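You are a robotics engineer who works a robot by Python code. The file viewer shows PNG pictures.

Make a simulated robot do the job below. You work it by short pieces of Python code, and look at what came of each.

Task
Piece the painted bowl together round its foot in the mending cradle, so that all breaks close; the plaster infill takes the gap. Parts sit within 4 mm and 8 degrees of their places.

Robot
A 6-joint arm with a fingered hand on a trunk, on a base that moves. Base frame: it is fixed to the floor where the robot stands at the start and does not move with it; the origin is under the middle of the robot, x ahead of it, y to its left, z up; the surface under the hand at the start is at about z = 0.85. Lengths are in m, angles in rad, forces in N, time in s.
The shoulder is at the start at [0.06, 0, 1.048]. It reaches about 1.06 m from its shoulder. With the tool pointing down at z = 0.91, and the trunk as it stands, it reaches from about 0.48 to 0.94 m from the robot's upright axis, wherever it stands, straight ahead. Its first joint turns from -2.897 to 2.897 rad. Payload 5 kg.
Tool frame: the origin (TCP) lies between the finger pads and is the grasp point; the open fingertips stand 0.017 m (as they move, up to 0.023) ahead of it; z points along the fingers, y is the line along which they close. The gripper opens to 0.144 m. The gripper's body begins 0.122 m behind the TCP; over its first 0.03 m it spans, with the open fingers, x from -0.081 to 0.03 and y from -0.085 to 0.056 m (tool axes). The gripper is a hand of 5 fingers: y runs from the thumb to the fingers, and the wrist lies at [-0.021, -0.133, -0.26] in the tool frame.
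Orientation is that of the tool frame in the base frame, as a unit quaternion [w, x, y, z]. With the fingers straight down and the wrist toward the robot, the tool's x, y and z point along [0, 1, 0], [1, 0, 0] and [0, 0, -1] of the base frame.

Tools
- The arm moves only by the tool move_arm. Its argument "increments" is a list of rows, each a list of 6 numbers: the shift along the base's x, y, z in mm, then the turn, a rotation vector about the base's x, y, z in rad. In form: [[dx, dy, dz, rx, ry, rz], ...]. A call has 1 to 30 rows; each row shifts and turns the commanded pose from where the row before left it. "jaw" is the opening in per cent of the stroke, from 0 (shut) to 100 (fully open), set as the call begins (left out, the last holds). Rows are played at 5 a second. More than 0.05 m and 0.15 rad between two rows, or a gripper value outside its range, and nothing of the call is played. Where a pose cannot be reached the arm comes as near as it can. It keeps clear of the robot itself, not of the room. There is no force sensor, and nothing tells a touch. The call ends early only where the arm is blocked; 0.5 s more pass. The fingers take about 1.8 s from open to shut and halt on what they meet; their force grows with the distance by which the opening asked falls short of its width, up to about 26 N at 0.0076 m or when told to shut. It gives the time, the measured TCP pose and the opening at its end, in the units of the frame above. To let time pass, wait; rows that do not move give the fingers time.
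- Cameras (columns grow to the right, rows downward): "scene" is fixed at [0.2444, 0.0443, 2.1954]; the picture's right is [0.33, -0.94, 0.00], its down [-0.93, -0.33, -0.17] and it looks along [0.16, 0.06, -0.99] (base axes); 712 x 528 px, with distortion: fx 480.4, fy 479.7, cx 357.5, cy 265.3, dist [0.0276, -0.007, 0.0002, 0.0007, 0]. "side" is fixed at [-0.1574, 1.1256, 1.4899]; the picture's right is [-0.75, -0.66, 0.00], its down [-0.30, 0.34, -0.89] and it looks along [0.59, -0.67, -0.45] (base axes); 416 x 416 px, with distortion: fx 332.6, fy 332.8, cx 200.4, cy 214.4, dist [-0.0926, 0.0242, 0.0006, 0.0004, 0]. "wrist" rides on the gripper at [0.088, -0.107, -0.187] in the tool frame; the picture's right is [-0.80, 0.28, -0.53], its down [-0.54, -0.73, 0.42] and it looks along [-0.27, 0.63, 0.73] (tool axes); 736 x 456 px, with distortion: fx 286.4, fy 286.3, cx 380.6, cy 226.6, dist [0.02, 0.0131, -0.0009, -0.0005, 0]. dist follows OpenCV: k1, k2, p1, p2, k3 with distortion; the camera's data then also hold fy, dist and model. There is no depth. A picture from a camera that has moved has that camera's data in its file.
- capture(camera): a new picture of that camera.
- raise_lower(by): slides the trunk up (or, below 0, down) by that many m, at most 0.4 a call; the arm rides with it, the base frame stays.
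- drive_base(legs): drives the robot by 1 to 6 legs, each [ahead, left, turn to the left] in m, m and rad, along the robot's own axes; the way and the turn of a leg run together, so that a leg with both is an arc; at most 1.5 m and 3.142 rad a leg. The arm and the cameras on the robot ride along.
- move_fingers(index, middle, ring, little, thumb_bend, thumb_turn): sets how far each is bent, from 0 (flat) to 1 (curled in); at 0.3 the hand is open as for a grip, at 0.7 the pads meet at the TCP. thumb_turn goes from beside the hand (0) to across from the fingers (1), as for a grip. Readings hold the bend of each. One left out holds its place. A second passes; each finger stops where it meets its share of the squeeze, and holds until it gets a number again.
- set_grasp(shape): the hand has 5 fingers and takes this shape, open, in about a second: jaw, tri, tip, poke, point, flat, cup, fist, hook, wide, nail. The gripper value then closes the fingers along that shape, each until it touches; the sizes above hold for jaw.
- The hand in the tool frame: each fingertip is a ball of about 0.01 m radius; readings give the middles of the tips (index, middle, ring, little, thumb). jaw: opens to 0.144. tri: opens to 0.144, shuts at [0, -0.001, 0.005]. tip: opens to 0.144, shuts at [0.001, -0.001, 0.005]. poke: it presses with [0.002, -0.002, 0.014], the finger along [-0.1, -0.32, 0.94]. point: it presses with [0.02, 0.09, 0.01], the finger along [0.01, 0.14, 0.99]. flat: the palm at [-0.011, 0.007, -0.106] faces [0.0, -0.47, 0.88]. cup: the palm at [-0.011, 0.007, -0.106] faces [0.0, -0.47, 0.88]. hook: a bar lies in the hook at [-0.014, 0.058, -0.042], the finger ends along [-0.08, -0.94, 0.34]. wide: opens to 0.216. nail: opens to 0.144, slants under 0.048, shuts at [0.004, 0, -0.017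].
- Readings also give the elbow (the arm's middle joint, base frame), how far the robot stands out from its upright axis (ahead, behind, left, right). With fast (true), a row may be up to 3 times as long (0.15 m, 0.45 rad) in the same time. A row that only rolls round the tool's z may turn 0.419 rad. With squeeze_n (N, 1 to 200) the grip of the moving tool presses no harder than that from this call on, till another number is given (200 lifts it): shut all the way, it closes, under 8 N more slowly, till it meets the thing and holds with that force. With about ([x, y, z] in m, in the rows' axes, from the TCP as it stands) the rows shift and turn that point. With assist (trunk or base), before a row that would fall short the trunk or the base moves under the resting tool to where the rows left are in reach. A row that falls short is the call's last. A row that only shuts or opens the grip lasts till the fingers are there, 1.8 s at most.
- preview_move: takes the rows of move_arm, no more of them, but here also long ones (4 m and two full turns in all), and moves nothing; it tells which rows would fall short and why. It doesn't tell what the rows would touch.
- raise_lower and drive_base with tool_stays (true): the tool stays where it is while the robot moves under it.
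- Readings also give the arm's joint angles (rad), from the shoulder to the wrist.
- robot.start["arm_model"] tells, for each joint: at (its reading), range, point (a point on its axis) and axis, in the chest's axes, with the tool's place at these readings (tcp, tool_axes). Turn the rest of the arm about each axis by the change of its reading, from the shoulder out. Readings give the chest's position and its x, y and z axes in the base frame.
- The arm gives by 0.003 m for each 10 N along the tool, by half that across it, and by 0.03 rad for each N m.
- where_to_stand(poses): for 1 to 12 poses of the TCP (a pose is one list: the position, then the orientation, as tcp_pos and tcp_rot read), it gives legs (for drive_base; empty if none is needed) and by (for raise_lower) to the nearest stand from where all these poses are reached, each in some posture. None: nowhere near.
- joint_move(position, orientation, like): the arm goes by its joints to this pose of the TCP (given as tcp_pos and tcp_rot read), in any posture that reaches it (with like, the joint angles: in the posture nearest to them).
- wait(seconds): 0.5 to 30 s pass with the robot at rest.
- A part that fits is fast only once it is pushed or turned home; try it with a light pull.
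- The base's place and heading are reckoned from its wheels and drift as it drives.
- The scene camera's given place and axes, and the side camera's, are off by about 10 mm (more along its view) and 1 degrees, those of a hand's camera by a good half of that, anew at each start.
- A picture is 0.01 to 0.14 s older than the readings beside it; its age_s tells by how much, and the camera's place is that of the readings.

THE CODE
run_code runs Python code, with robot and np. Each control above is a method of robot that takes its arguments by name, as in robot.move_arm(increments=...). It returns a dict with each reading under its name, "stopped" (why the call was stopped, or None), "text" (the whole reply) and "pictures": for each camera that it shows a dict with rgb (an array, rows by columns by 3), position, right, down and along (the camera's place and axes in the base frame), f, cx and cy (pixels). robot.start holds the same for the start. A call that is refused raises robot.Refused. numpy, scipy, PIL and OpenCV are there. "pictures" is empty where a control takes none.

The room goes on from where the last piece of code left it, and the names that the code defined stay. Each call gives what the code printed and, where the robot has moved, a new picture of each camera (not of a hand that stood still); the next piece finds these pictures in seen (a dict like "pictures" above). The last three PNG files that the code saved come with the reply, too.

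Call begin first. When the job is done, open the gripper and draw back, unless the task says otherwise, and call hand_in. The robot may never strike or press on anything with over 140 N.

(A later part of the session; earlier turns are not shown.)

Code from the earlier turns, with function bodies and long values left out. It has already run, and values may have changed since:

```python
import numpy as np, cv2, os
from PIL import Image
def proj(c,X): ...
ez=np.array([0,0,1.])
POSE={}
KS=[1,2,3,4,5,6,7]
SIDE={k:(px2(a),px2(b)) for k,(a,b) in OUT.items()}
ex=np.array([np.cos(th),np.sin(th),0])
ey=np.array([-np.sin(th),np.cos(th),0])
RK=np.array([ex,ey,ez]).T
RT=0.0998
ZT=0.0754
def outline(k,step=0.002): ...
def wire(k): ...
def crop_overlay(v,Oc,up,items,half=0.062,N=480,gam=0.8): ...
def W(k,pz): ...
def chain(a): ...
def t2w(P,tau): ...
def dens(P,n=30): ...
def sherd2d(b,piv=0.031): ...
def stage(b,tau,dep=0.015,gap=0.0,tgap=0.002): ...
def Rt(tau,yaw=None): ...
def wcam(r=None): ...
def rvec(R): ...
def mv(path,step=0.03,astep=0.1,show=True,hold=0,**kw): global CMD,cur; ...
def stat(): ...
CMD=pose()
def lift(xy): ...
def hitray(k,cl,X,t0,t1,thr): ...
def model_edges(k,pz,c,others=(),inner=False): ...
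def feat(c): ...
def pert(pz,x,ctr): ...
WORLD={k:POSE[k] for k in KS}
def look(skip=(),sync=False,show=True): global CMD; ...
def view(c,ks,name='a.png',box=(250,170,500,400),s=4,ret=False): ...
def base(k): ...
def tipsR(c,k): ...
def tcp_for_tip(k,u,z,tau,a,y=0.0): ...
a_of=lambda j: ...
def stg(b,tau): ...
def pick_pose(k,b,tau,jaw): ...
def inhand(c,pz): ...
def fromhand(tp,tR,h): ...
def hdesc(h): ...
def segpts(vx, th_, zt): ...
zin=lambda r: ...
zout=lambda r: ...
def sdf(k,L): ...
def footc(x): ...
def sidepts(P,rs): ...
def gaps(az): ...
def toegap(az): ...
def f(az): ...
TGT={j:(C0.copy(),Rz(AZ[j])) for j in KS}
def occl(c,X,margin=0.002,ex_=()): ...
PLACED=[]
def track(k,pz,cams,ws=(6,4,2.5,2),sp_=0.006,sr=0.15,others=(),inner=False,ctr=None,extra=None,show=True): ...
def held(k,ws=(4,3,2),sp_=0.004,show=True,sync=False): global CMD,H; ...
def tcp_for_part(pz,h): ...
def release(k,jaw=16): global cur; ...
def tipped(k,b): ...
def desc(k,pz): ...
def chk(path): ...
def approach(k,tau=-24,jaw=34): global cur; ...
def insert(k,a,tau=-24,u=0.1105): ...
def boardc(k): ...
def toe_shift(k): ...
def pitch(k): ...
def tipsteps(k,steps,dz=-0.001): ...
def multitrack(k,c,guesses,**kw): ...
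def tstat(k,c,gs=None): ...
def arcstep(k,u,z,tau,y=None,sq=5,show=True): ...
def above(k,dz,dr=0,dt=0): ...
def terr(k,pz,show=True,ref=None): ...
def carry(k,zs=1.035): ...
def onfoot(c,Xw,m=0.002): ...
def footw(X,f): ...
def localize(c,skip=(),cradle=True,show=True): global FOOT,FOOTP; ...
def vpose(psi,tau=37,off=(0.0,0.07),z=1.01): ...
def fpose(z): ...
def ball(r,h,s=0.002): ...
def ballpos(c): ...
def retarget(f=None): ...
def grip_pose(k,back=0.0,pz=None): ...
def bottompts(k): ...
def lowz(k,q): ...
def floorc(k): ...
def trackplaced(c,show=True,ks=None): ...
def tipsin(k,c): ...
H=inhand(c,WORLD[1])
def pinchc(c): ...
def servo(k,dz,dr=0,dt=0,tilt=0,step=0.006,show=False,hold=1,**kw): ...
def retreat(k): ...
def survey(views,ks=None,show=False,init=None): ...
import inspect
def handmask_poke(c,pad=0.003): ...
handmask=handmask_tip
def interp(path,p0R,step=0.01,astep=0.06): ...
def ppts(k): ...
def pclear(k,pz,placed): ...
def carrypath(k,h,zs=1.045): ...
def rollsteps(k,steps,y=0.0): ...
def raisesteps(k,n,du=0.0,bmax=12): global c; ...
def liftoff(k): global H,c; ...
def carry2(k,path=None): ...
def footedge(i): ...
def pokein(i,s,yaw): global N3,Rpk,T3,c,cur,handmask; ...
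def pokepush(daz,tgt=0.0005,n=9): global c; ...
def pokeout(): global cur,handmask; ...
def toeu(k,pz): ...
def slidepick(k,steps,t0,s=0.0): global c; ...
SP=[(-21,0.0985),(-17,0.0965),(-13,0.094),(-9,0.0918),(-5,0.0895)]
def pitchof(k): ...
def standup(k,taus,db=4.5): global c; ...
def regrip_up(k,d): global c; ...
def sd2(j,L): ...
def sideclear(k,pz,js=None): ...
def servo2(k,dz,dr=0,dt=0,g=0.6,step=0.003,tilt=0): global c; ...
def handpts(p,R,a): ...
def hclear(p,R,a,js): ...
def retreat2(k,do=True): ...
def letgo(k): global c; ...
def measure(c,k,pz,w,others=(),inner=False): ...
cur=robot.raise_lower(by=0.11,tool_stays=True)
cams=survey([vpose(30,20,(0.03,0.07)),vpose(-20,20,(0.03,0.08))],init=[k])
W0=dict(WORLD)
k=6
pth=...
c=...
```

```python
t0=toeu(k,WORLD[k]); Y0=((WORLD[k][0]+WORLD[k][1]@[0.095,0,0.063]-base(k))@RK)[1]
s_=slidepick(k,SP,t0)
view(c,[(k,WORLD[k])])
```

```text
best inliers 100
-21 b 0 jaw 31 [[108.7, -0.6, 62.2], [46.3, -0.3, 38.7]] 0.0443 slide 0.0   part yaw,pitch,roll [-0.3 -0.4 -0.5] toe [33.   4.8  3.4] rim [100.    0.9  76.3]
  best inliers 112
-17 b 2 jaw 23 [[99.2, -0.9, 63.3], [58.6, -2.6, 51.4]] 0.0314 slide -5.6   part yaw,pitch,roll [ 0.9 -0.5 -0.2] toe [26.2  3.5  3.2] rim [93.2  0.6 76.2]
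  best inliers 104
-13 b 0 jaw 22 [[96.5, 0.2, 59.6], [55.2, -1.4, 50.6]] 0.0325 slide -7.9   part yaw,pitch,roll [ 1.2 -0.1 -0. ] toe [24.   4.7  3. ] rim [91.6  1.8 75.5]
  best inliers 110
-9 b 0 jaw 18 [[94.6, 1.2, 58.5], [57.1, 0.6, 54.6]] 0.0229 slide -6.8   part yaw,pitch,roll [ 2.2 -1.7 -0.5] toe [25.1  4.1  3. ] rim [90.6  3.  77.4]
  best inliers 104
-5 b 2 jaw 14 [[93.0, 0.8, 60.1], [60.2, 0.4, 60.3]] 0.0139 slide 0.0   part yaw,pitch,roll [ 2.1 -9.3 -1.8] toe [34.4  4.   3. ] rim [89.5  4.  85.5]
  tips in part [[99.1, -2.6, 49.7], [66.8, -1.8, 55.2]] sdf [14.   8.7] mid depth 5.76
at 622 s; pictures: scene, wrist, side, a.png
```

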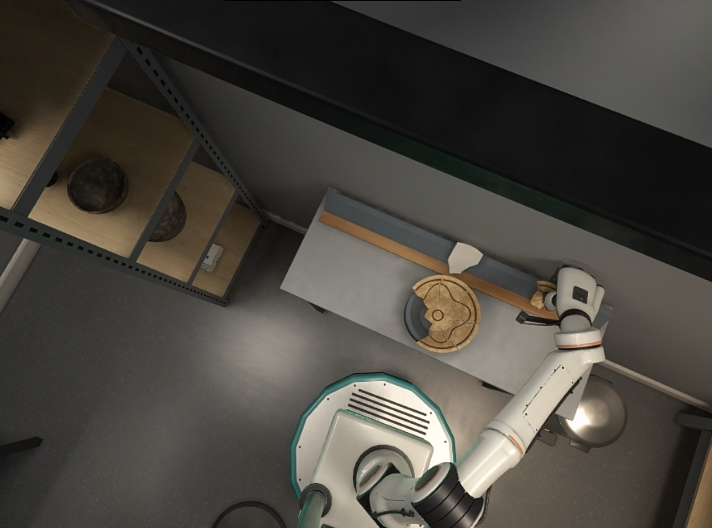

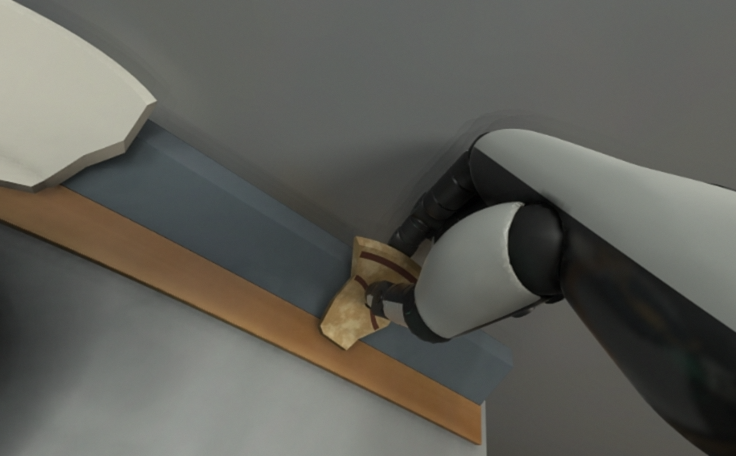

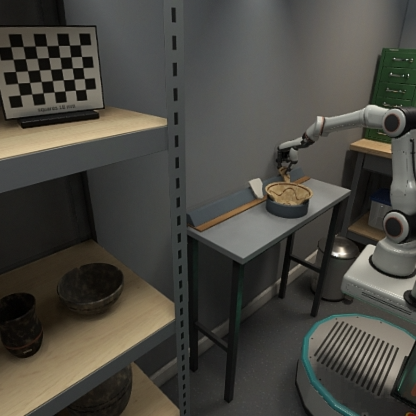

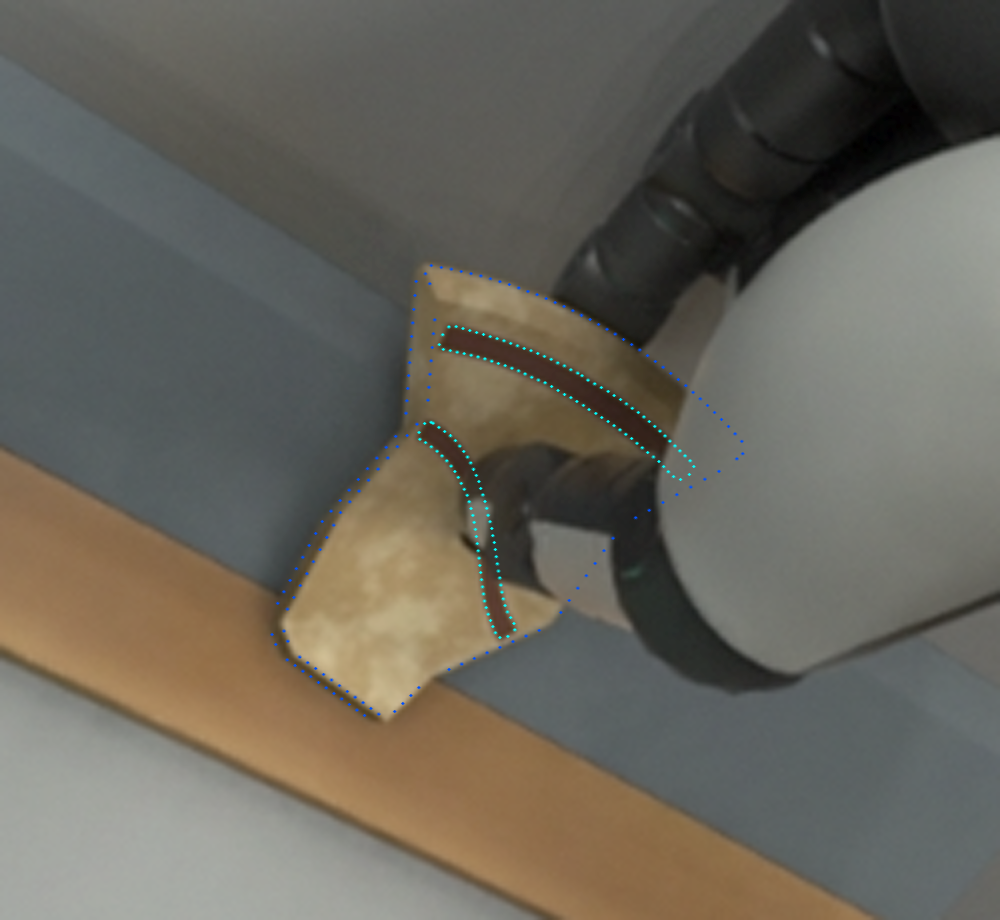

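```python
mv([CMD],jaw=17,hold=3,show=False)
def retrack(k,dbs=(-4,-2,0,2),dus=(-0.003,0,0.003)):
    global c
    c=look(skip=(k,),show=False); tstat(k,c,gs=[pert(WORLD[k],np.r_[du*ex,-ey*np.radians(db)],np.array([RT,0,ZT])) for db in dbs for du in dus])
retrack(k)
mv([(CMD[0]+ez*0.009+ex*0.0005,CMD[1])],step=0.002,hold=1,show=False); retrack(k)
view(c,[(k,WORLD[k])])
```

```text
best inliers 94
  part yaw,pitch,roll [ 2.8 -3.7 -0.9] toe [33.   4.2  3.3] rim [95.8  4.1 80. ]
  tips [[99.6, 3.3, 60.9], [55.9, 1.7, 60.1]] in part [[102.3, -0.6, 56.1], [58.6, -0.2, 58.1]] sdf [12.7 17. ] w 0.0226 tool y [ 0.0238 -0.0198]
  best inliers 121
  part yaw,pitch,roll [ 2.3 -8.2 -1.7] toe [33.9  3.7  3.3] rim [90.5  3.8 84.7]
  tips [[99.8, 2.2, 69.5], [56.1, 0.6, 68.7]] in part [[106.8, -1.6, 59.0], [63.4, -1.5, 64.5]] sdf [14.5 17. ] w 0.0227 tool y [ 0.0238 -0.0198]
at 625 s; pictures: scene, wrist, side, a.png
```

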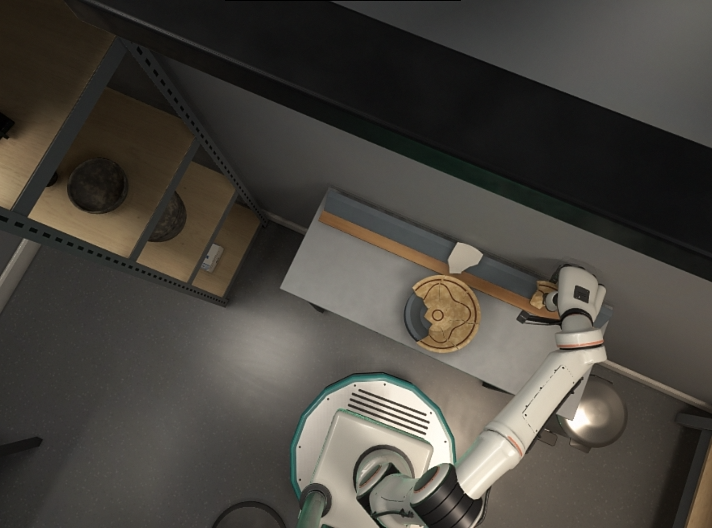

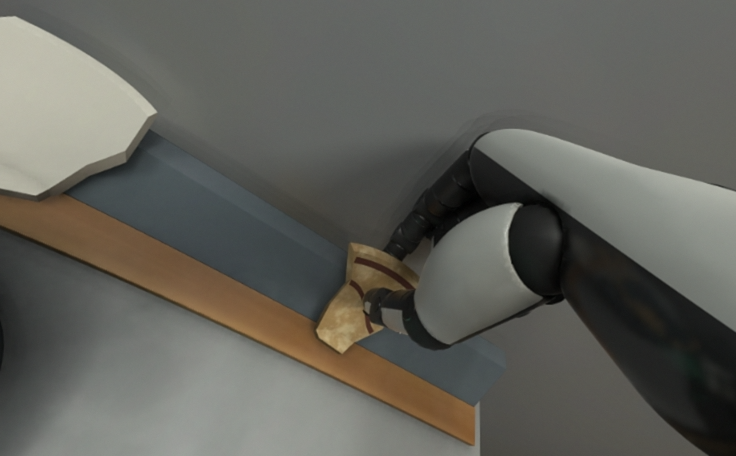

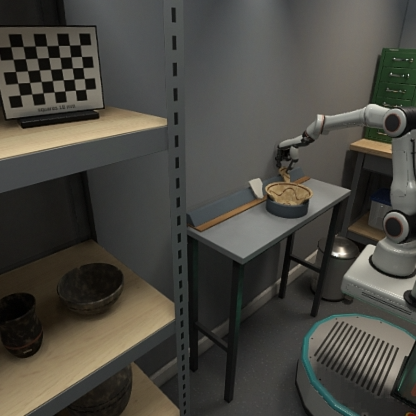

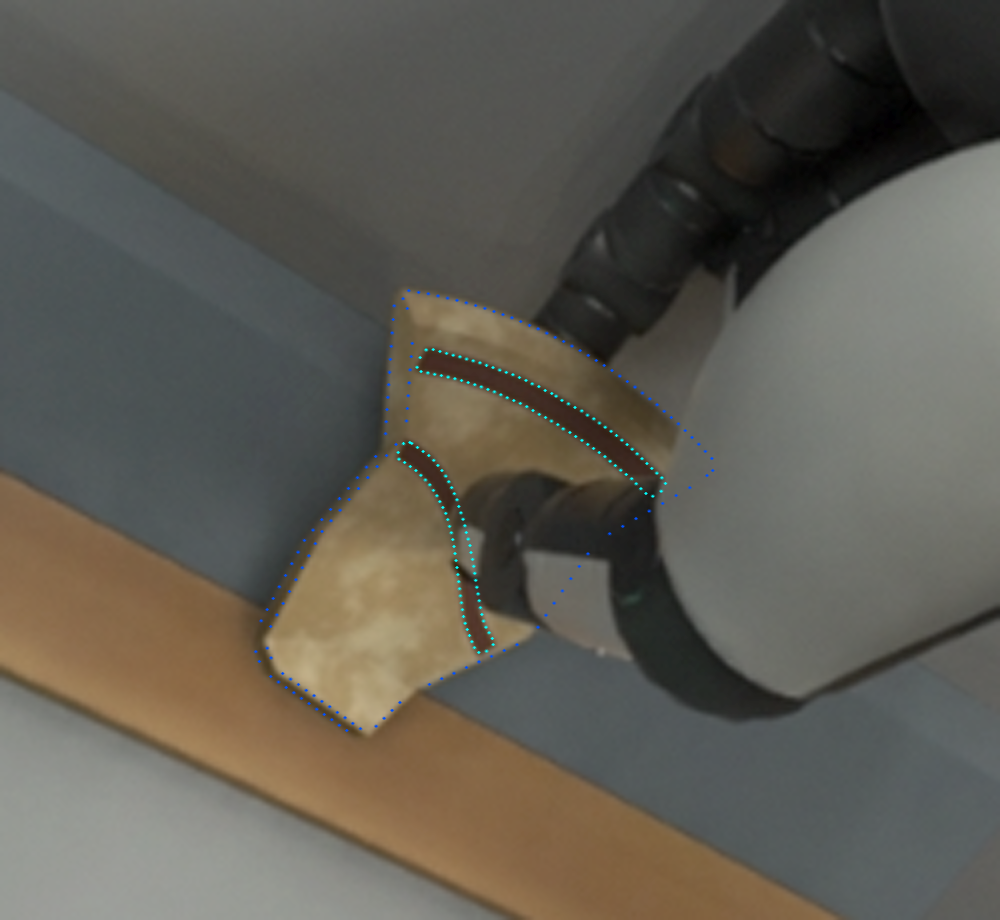

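```python
mv([CMD],jaw=0,squeeze_n=3,hold=10,show=False)
c=look(skip=(k,),show=False); tstat(k,c)
view(c,[(k,WORLD[k])])
```

```text
best inliers 111
  part yaw,pitch,roll [  1.6 -14.4  -2.9] toe [36.1  3.7  3.2] rim [83.5  4.4 90.2]
  tips [[89.5, 1.6, 69.5], [61.7, 0.4, 68.8]] in part [[100.4, -1.9, 53.7], [73.2, -2.7, 59.9]] sdf [12.6  6.5] w 0.0094 tool y [ 0.0138 -0.014 ]
at 628 s; pictures: scene, wrist, side, a.png
```

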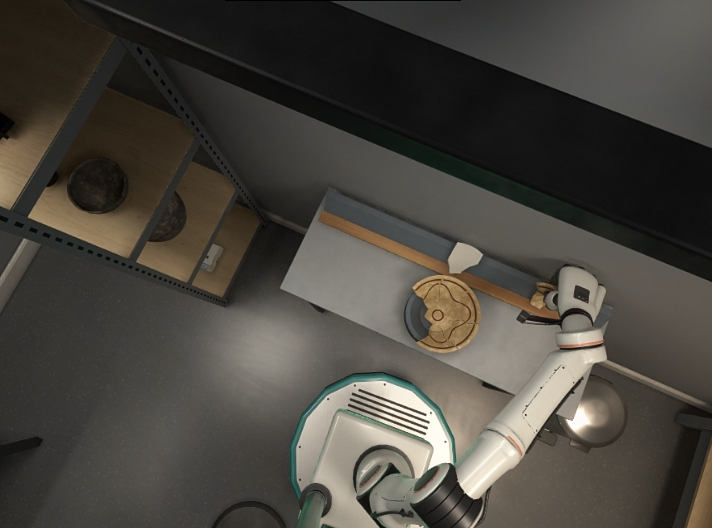

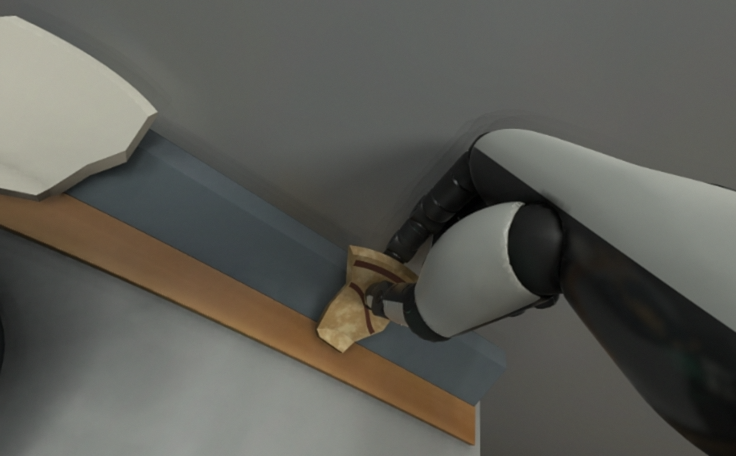

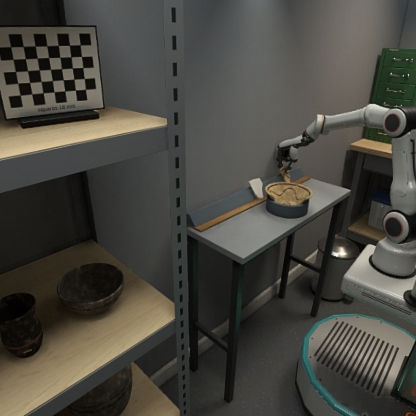

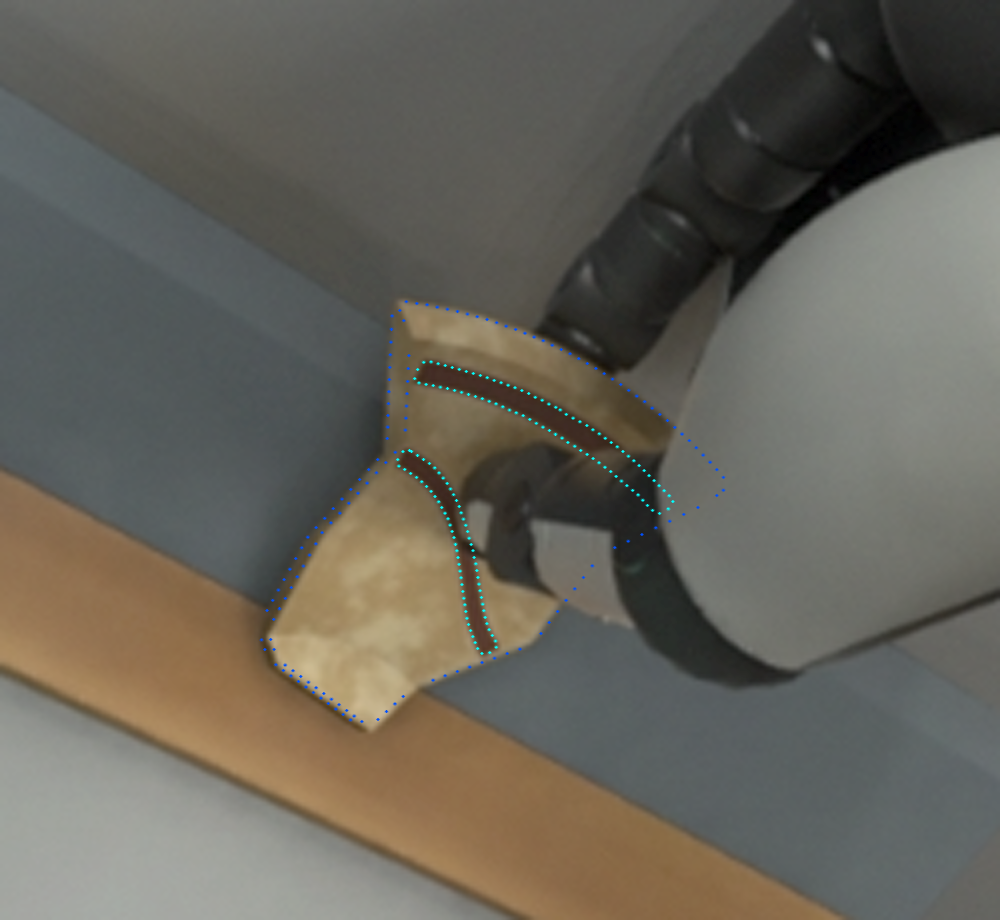

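```python
ARC=[(0.084,0.0738,-4.5),(0.0785,0.0772,-1.5),(0.073,0.080,1.5),(0.068,0.0825,4)]
for i,(u,z,tau) in enumerate(ARC): c=arcstep(k,u,z,tau,y=0.002+0.0007*i)
liftoff(k)
view(c,[(k,WORLD[k])])
```

```text
best inliers 128
  part yaw,pitch,roll [  4.8 -17.6  -3. ] toe [38.1  2.8  3.4] rim [80.5  5.8 92.9]
  tips [[84.6, 3.5, 74.0], [57.4, 2.1, 73.4]] in part [[97.8, -1.6, 56.0], [71.6, -1.2, 63.7]] sdf [ 9.2 10.1] w 0.0071 tool y [ 0.0126 -0.0146]
  best inliers 135
  part yaw,pitch,roll [  6.3 -21.7  -2.8] toe [39.3  2.1  3.7] rim [75.2  5.4 96. ]
  tips [[79.4, 3.5, 78.3], [54.9, 2.0, 78.9]] in part [[97.0, -1.5, 57.4], [74.4, -0.7, 67.0]] sdf [7.7 9.9] w 0.0049 tool y [ 0.0126 -0.0119]
  best inliers 129
  part yaw,pitch,roll [  2.6 -22.5  -3.2] toe [36.1  3.5  3.4] rim [70.7  4.8 96.3]
  tips [[73.3, 3.4, 81.1], [48.9, 3.9, 83.0]] in part [[96.2, -0.7, 60.3], [74.5, 0.3, 71.4]] sdf [ 5.3 12.5] w 0.0038 tool y [ 0.0121 -0.0123]
  best inliers 114
  part yaw,pitch,roll [  2.4 -19.7  -3.3] toe [29.2  3.2  3.4] rim [68.4  4.8 94.4]
  tips [[68.4, 4.4, 82.9], [44.1, 4.9, 85.7]] in part [[95.8, 0.3, 64.6], [74.0, 1.2, 75.5]] sdf [ 2.4 15.3] w 0.0038 tool y [ 0.0121 -0.0123]
  in hand: TCP in part [88.  -2.5 66.3] rot vs nominal (tool axes) [11.5 -2.3 -1. ]
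  in hand: TCP in part [88.6 -2.4 65.8] rot vs nominal (tool axes) [ 9.3 -2.6 -2.8]
  in hand: TCP in part [88.4 -2.8 65.4] rot vs nominal (tool axes) [ 8.2 -2.3 -4.9]
  track 6 n 127 med px 0.10 moved [-0.  0.  0.] [ 0. -0. -0.] sd [0.15 0.19 0.4 ] [0.21 0.19 0.31]
  in hand: TCP in part [88.4 -2.8 65.4] rot vs nominal (tool axes) [ 8.2 -2.3 -4.9]
  part yaw,pitch,roll [  5.8 -24.7  -1.8] toe [27.5  8.1 31.1] rim [ 58.6   9.3 125.2]
  tips in part [[95.1, -1.3, 54.5], [75.7, -0.6, 68.0]] sdf [8.  9.4] mid depth 2.4
at 637 s; pictures: scene, wrist, side, a.png
```

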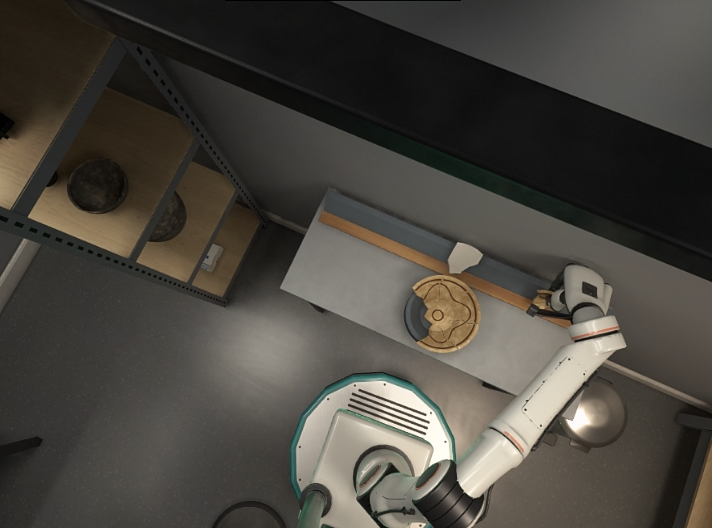

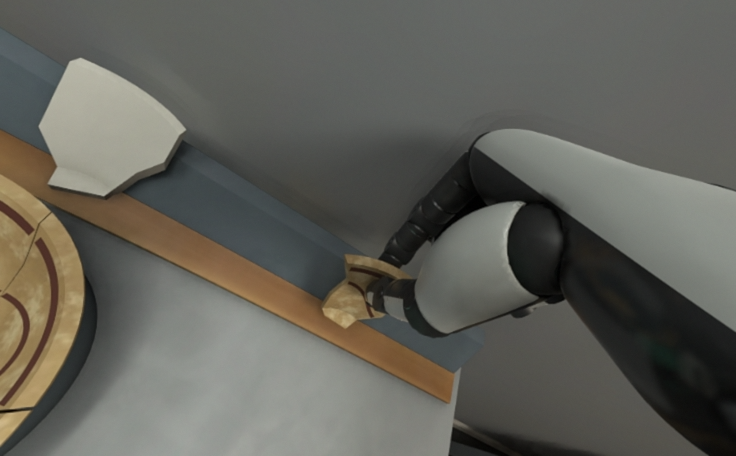

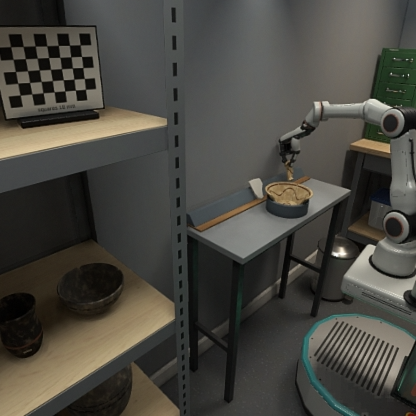

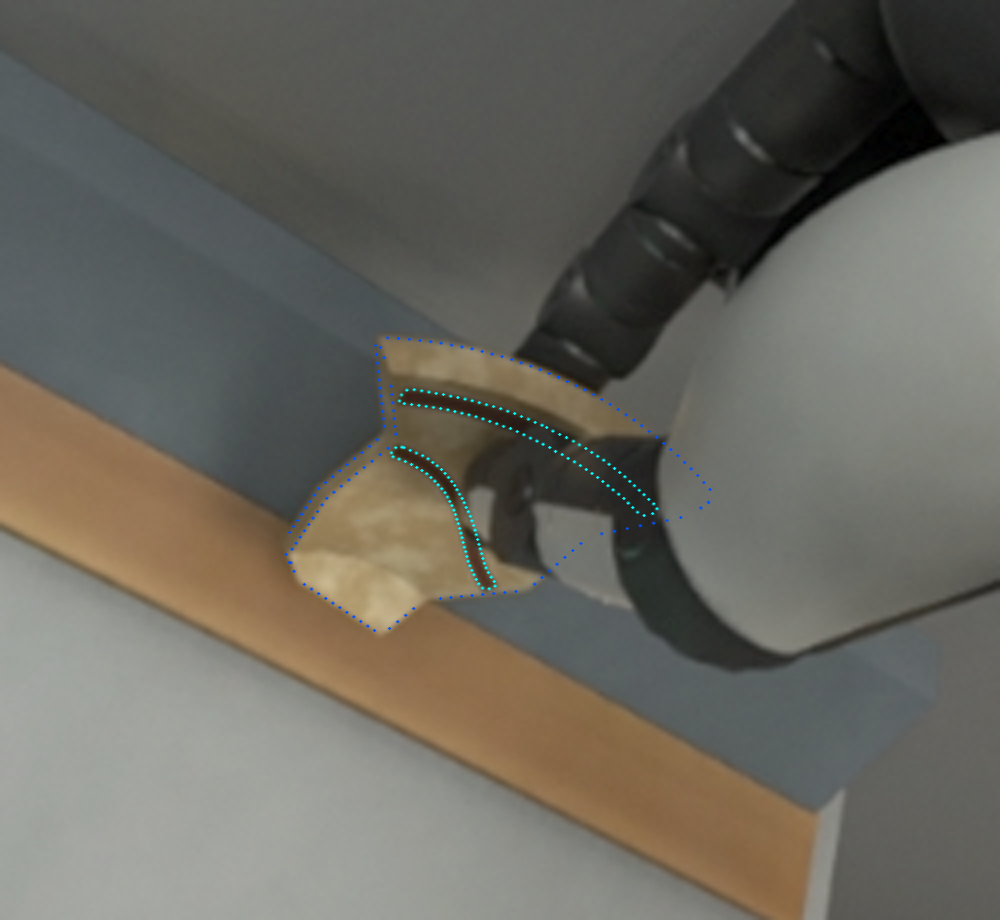

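```python
c=carry2(k)
print(cur['joint angles'])
c=servo(k,0.040,0.001,0.0025)
c=servo2(k,0.026,0.001,0.0025,step=0.006)
view(c,[(k,WORLD[k])],box=(280,220,460,400),s=6)
```

```text
clear 20.0
  in hand: TCP in part [88.9 -2.2 67. ] rot vs nominal (tool axes) [ 5.9 -2.3 -3.5]
  loc n 131 med 0.06 corr [-0.2 -1.3 -0.4] | tcp-cmd [ 0.1 -1.8  0.2] [0.19 0.02 0.17] foot [0.4 0.3] 2.6
  track 6 n 109 med px 0.17 moved [ 0.2 -0.4 -1.1] [-1.1 -2.7 -2.8] sd [0.27 0.15 0.5 ] [0.36 0.57 0.46]
  in hand: TCP in part [88.9 -2.4 68.3] rot vs nominal (tool axes) [ 6.8 -3.3  0.4]
  vs place 6 (rad,tan,up): toe [ 0.6 -0.7 50.5] com [-0.5 -1.1 51.7] rim [-1.4 -0.8 52.4] rot [-3.7 -1.4 -3.7]
[-0.208, 0.12, 0.0, 1.56, -0.372, 1.682, -1.78]
  vs place 6 (rad,tan,up): toe [ 0.9  2.8 40.2] com [ 0.9  2.5 40.1] rim [ 0.9  1.9 40.1] rot [ 1.5 -0.   0.7]
     low 39.7 foot [0.3 0.3] 2.5   in hand: TCP in part [88.6 -2.8 67.7] rot vs nominal (tool axes) [ 6.4 -2.5 -1.1]
  vs place 6 (rad,tan,up): toe [ 0.3  2.  24.3] com [-0.1  2.8 24.9] rim [-0.5  3.6 25.3] rot [-1.3 -0.8  0.1]
     low 24.0 foot [0.4 0.1] 2.7   in hand: TCP in part [89.1 -2.2 68.5] rot vs nominal (tool axes) [ 6.  -3.6 -0.3]
     side {5: [1.6, 1.2, 1.3], 'f': 0.4}
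at 648 s; pictures: scene, wrist, side, a.png
```

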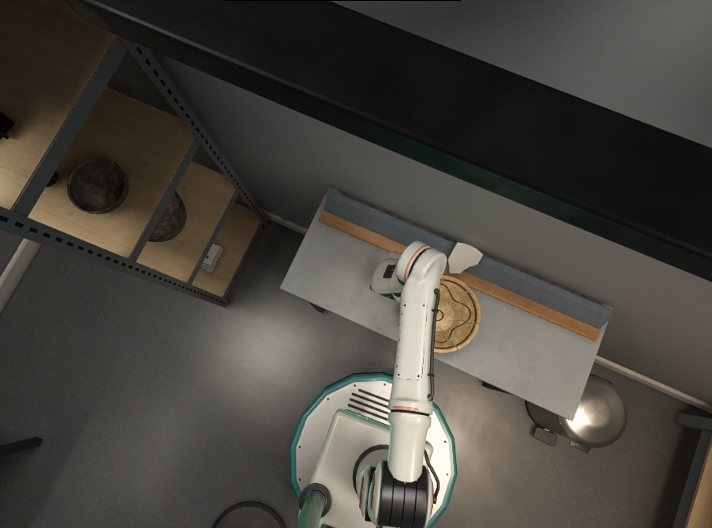

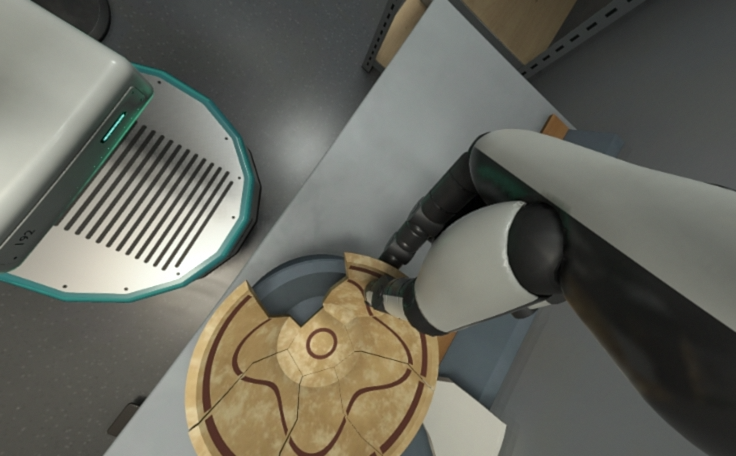

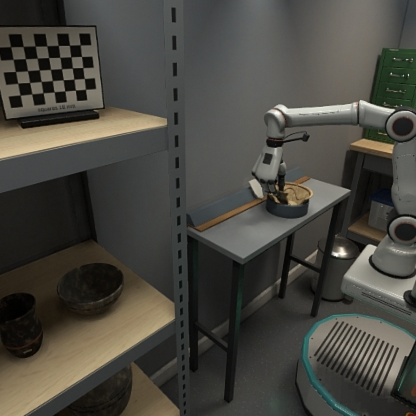

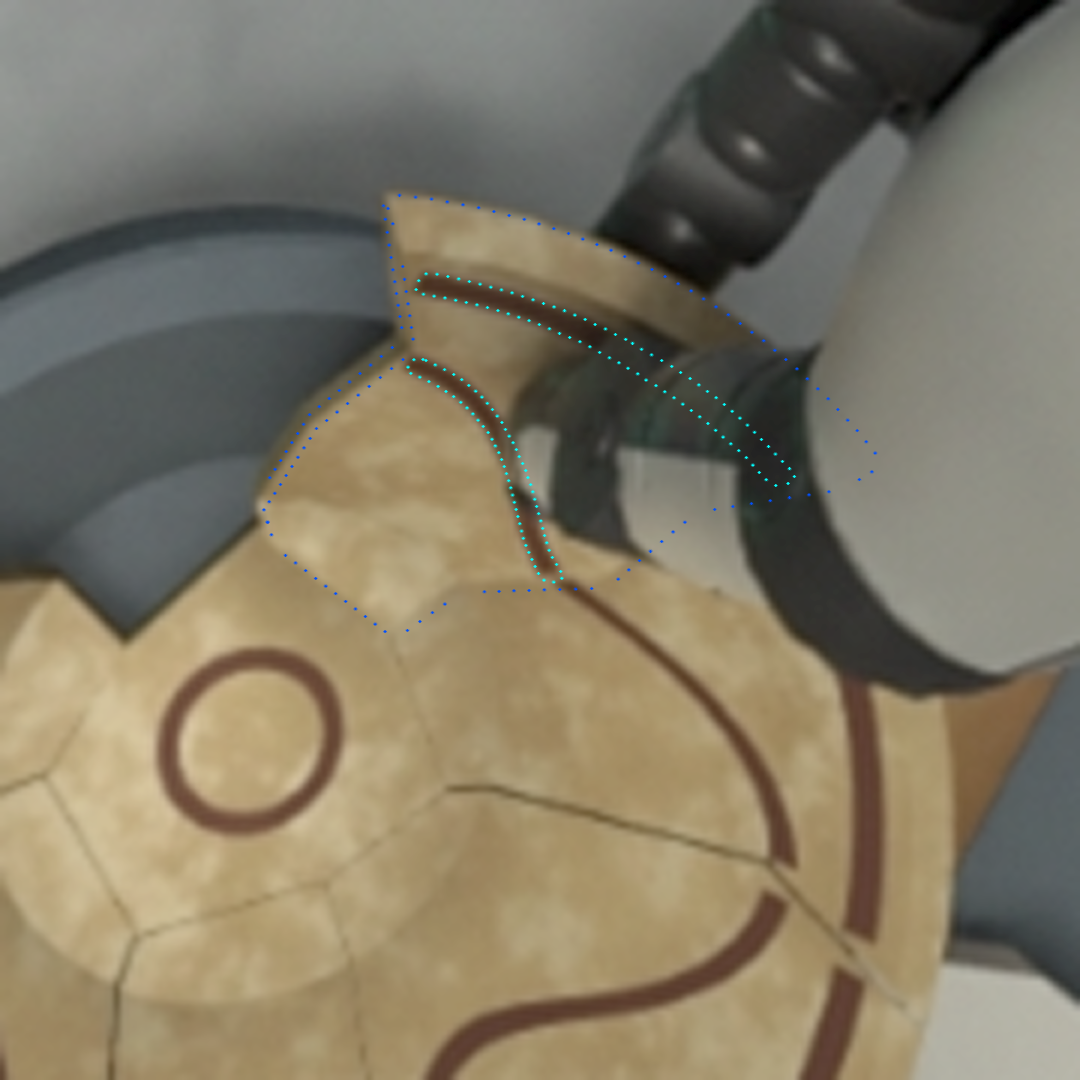

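```python
src=inspect.getsource(localize).replace("if k in skip or k==4 or k in PLACED: continue","if k in skip or k==4 or (k in PLACED and not USEPL): continue")
localize_old=localize
exec(src); USEPL=True
def refit(k,n=12):
    global H,c
    c=wcam(); c['hm']=handmask(c); WORLD[k]=fromhand(c['tp'],c['tR'],H); localize(c,skip=(k,))
    g0=fromhand(c['tp'],c['tR'],H); rs=np.random.RandomState(1); res=[]
    for i in range(n):
        g=pert(g0,np.r_[rs.randn(3)*0.0006,rs.randn(3)*0.03],np.array([0.086,0,0.0615])) if i else g0
        q=track(k,g,[c],ws=(3,2,1.5),sp_=0.004,extra=pinchc(c),show=False)
        D=measure(c,k,q,2); r=np.concatenate([((proj(c,X@q[1].T+q[0])-p)*n_).sum(1) for X,p,n_,wt in D])
        res.append((np.exp(-(r/0.3)**2/2).sum(),len(r),q))
    res.sort(key=lambda t:-t[0])
    for s,n_,q in res[:5]: print(round(s,1),n_,end=''); terr(k,q)
    WORLD[k]=res[0][2]; H=inhand(c,WORLD[k]); hdesc(H)
refit(k)
view(c,[(k,WORLD[k])],box=(310,240,420,350),s=10)
```

```text
loc n 807 med 0.11 corr [-1.3  1.7 -1.1] | tcp-cmd [-0.   0.1 -0.3] [0.01 0.03 0.08] foot [0.3 0.3] 2.8
76.2 100  vs place 6 (rad,tan,up): toe [ 1.2  3.6 24.1] com [ 0.5  3.8 25. ] rim [-0.3  3.9 25.7] rot [ 0.5 -1.4  0.7]
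76.1 100  vs place 6 (rad,tan,up): toe [ 1.2  3.6 24.2] com [ 0.5  3.8 25. ] rim [-0.3  3.9 25.7] rot [ 0.5 -1.4  0.7]
75.4 101  vs place 6 (rad,tan,up): toe [ 1.1  3.5 24.2] com [ 0.5  3.7 25. ] rim [-0.3  3.9 25.7] rot [ 0.4 -1.2  0.8]
71.0 103  vs place 6 (rad,tan,up): toe [ 0.5  2.1 23.9] com [ 0.1  2.8 24.5] rim [-0.5  3.6 25. ] rot [-1.2 -0.9  0.1]
70.9 103  vs place 6 (rad,tan,up): toe [ 0.4  2.  23.9] com [ 0.   2.8 24.5] rim [-0.5  3.6 25. ] rot [-1.3 -0.8  0.1]
  in hand: TCP in part [88.9 -2.6 67.9] rot vs nominal (tool axes) [ 5.4 -2.4 -1.7]
at 648 s; pictures: a.png
```

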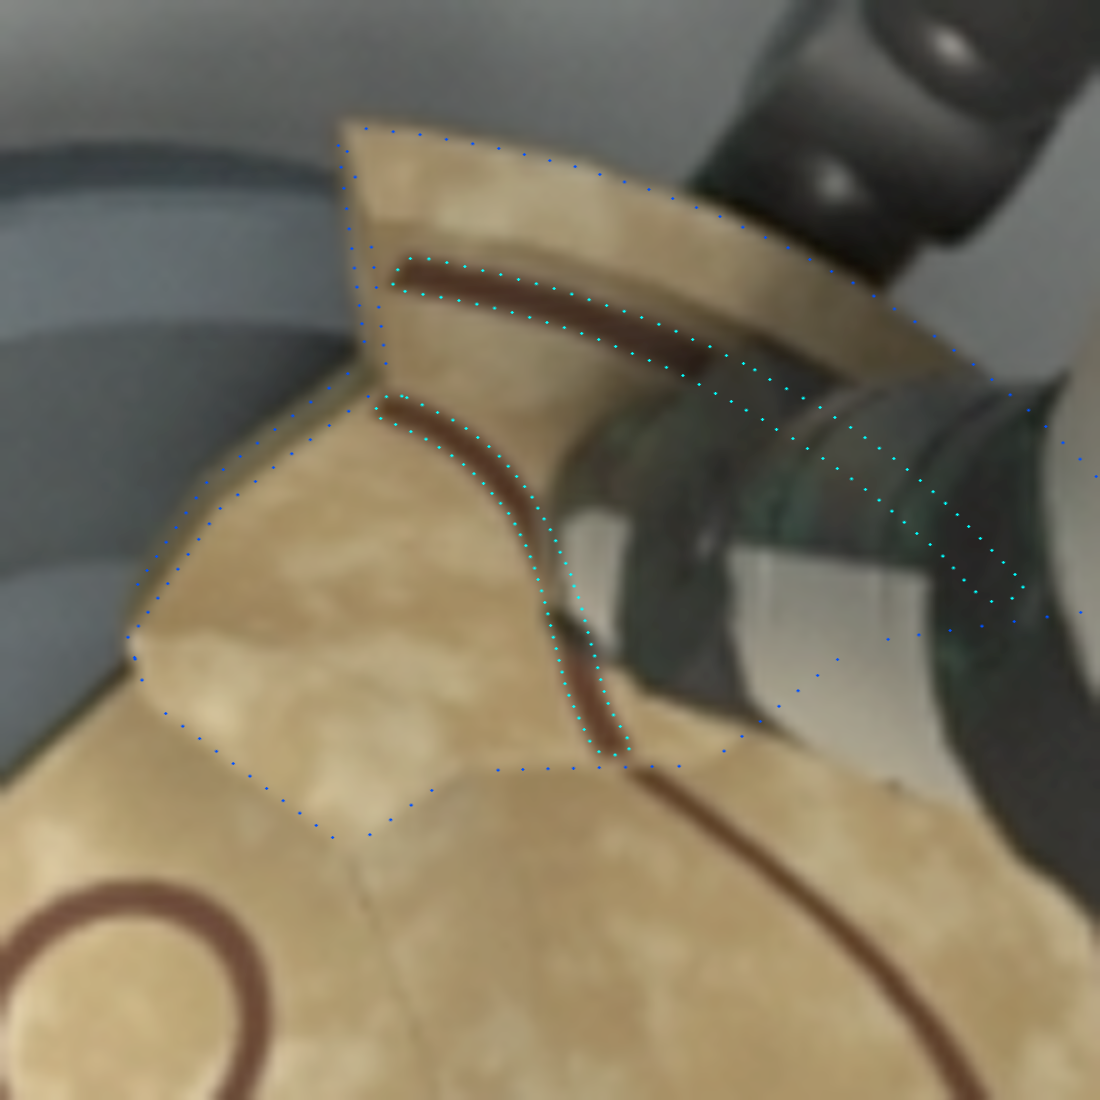

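```python
held.__defaults__=((2,1.5,1.5),0.004,True,False)
c=held(k,sync=True,show=False); terr(k,WORLD[k])
c=servo2(k,0.015,0.001,0.0026,step=0.005)
c=servo2(k,0.009,0.0012,0.0024,step=0.004)
c=servo2(k,0.0045,0.001,0.0016)
view(c,[(k,WORLD[k])],box=(280,220,460,400),s=6)
Image.fromarray(view(c,[],box=(280,220,460,400),s=6,ret=True)).save('b.png')
```

```text
vs place 6 (rad,tan,up): toe [ 1.2  3.7 24.1] com [ 0.5  3.8 25. ] rim [-0.4  3.9 25.7] rot [ 0.5 -1.4  0.7]
  vs place 6 (rad,tan,up): toe [ 0.7  2.3 15.7] com [ 0.8  2.4 15.6] rim [ 0.8  2.5 15.6] rot [0.  0.1 0.2]
     low 15.7 foot [0.3 0.4] 2.8   in hand: TCP in part [88.9 -2.6 67.9] rot vs nominal (tool axes) [ 5.4 -2.4 -1.6]
     side {5: [2.2, 1.6, 1.2], 'f': 0.5}
  vs place 6 (rad,tan,up): toe [1.3 2.6 8.7] com [1.4 2.6 8.6] rim [1.5 2.6 8.5] rot [-0.2  0.2 -0.2]
     low 8.6 foot [0.3 0.4] 2.9   in hand: TCP in part [88.8 -2.5 67.9] rot vs nominal (tool axes) [ 5.6 -2.4 -1.8]
     side {5: [2.6, 2.0, 1.7], 'f': 0.9}
  vs place 6 (rad,tan,up): toe [1.2 1.6 5.4] com [1.3 1.9 5.3] rim [1.4 2.2 5.3] rot [-0.2  0.1  0.2]
     low 5.3 foot [0.3 0.4] 2.9   in hand: TCP in part [88.8 -2.4 67.9] rot vs nominal (tool axes) [ 5.6 -2.4 -1.7]
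     side {5: [2.0, 1.4, 1.3], 'f': 1.1}
at 651 s; pictures: scene, wrist, side, a.png, b.png
```

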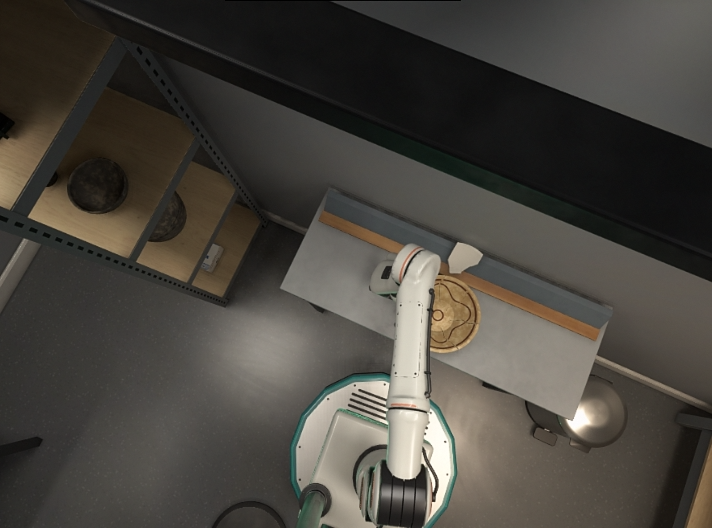

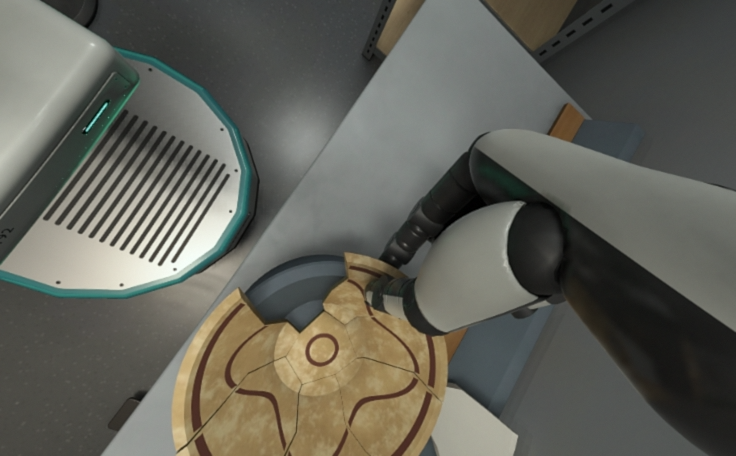

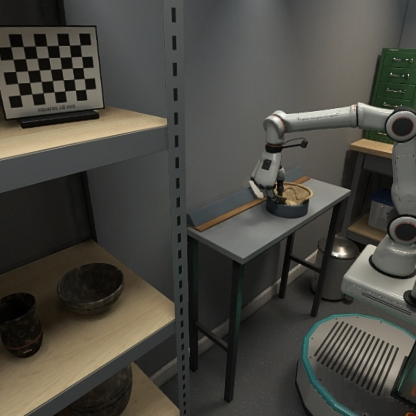

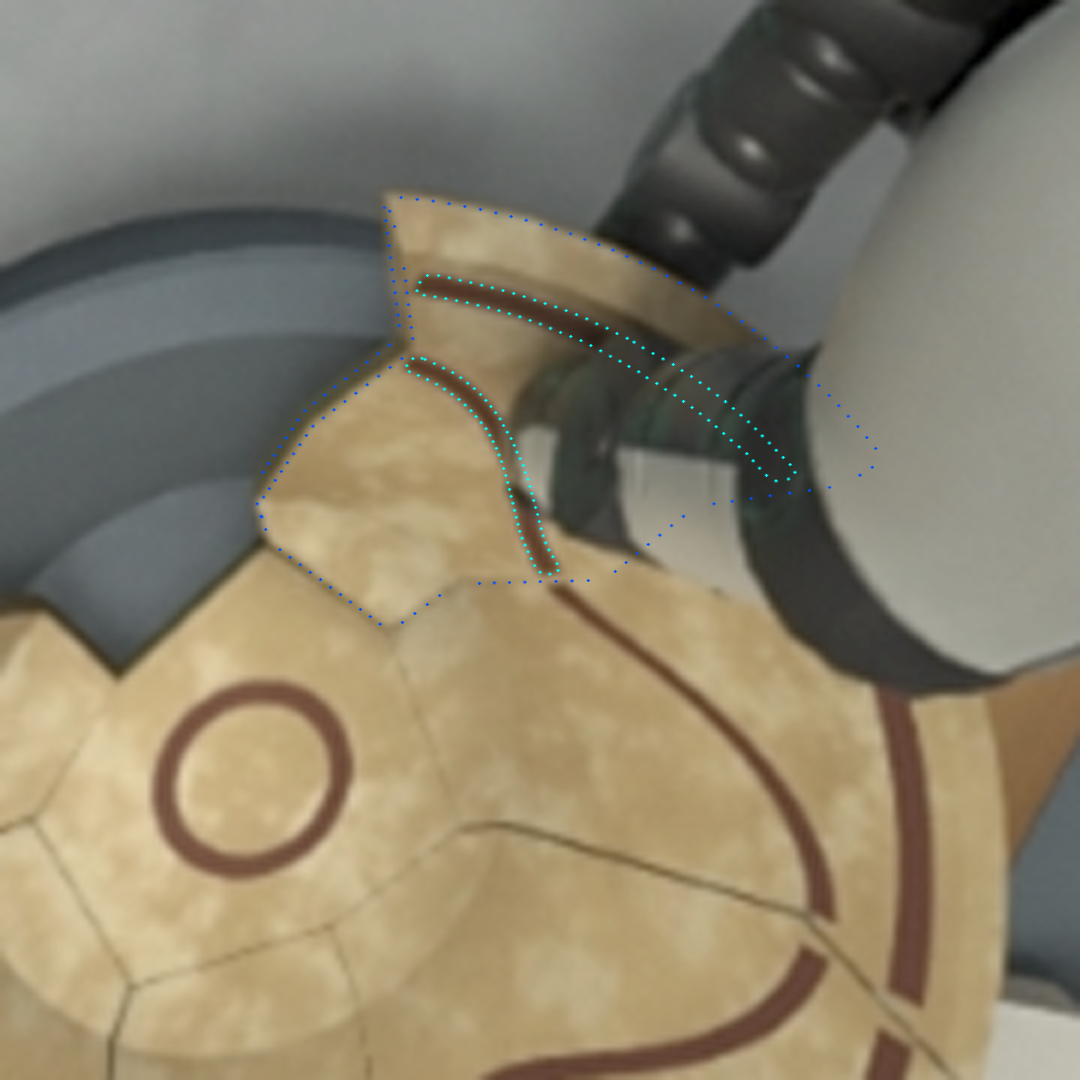

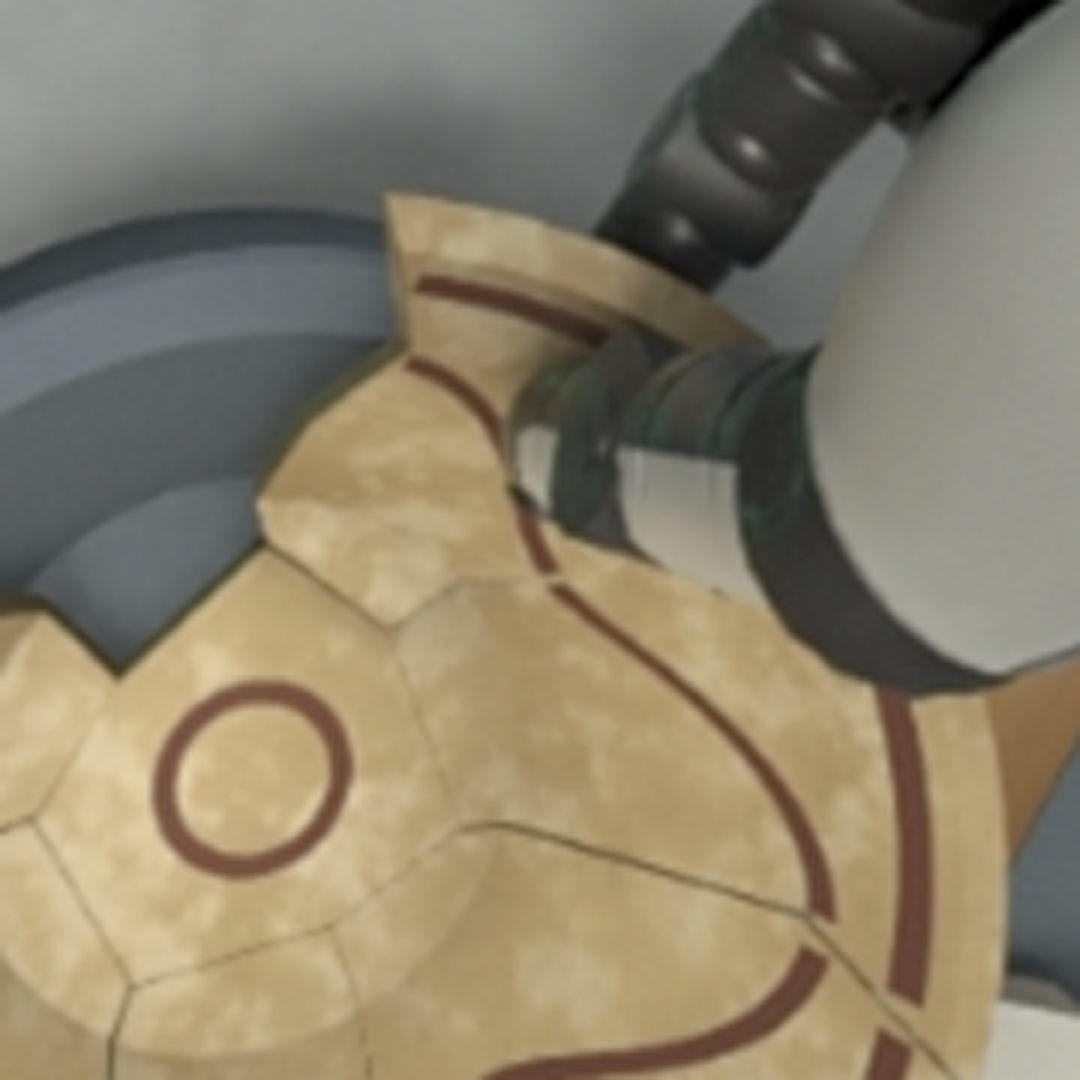

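```python
c=servo2(k,0.002,0.0006,0.0004,g=0.8,step=0.002)
Image.fromarray(view(c,[],box=(280,220,460,400),s=6,ret=True)).save('a.png')
```

```text
vs place 6 (rad,tan,up): toe [0.3 1.1 2.3] com [0.5 0.8 2. ] rim [0.7 0.6 1.9] rot [ 0.3  0.3 -0.2]
     low 2.1 foot [0.3 0.4] 2.8   in hand: TCP in part [88.8 -2.4 67.9] rot vs nominal (tool axes) [ 5.7 -2.5 -1.8]
     side {5: [0.8, 0.2, -0.5], 'f': 0.1}
at 651 s; pictures: scene, wrist, side, a.png
```

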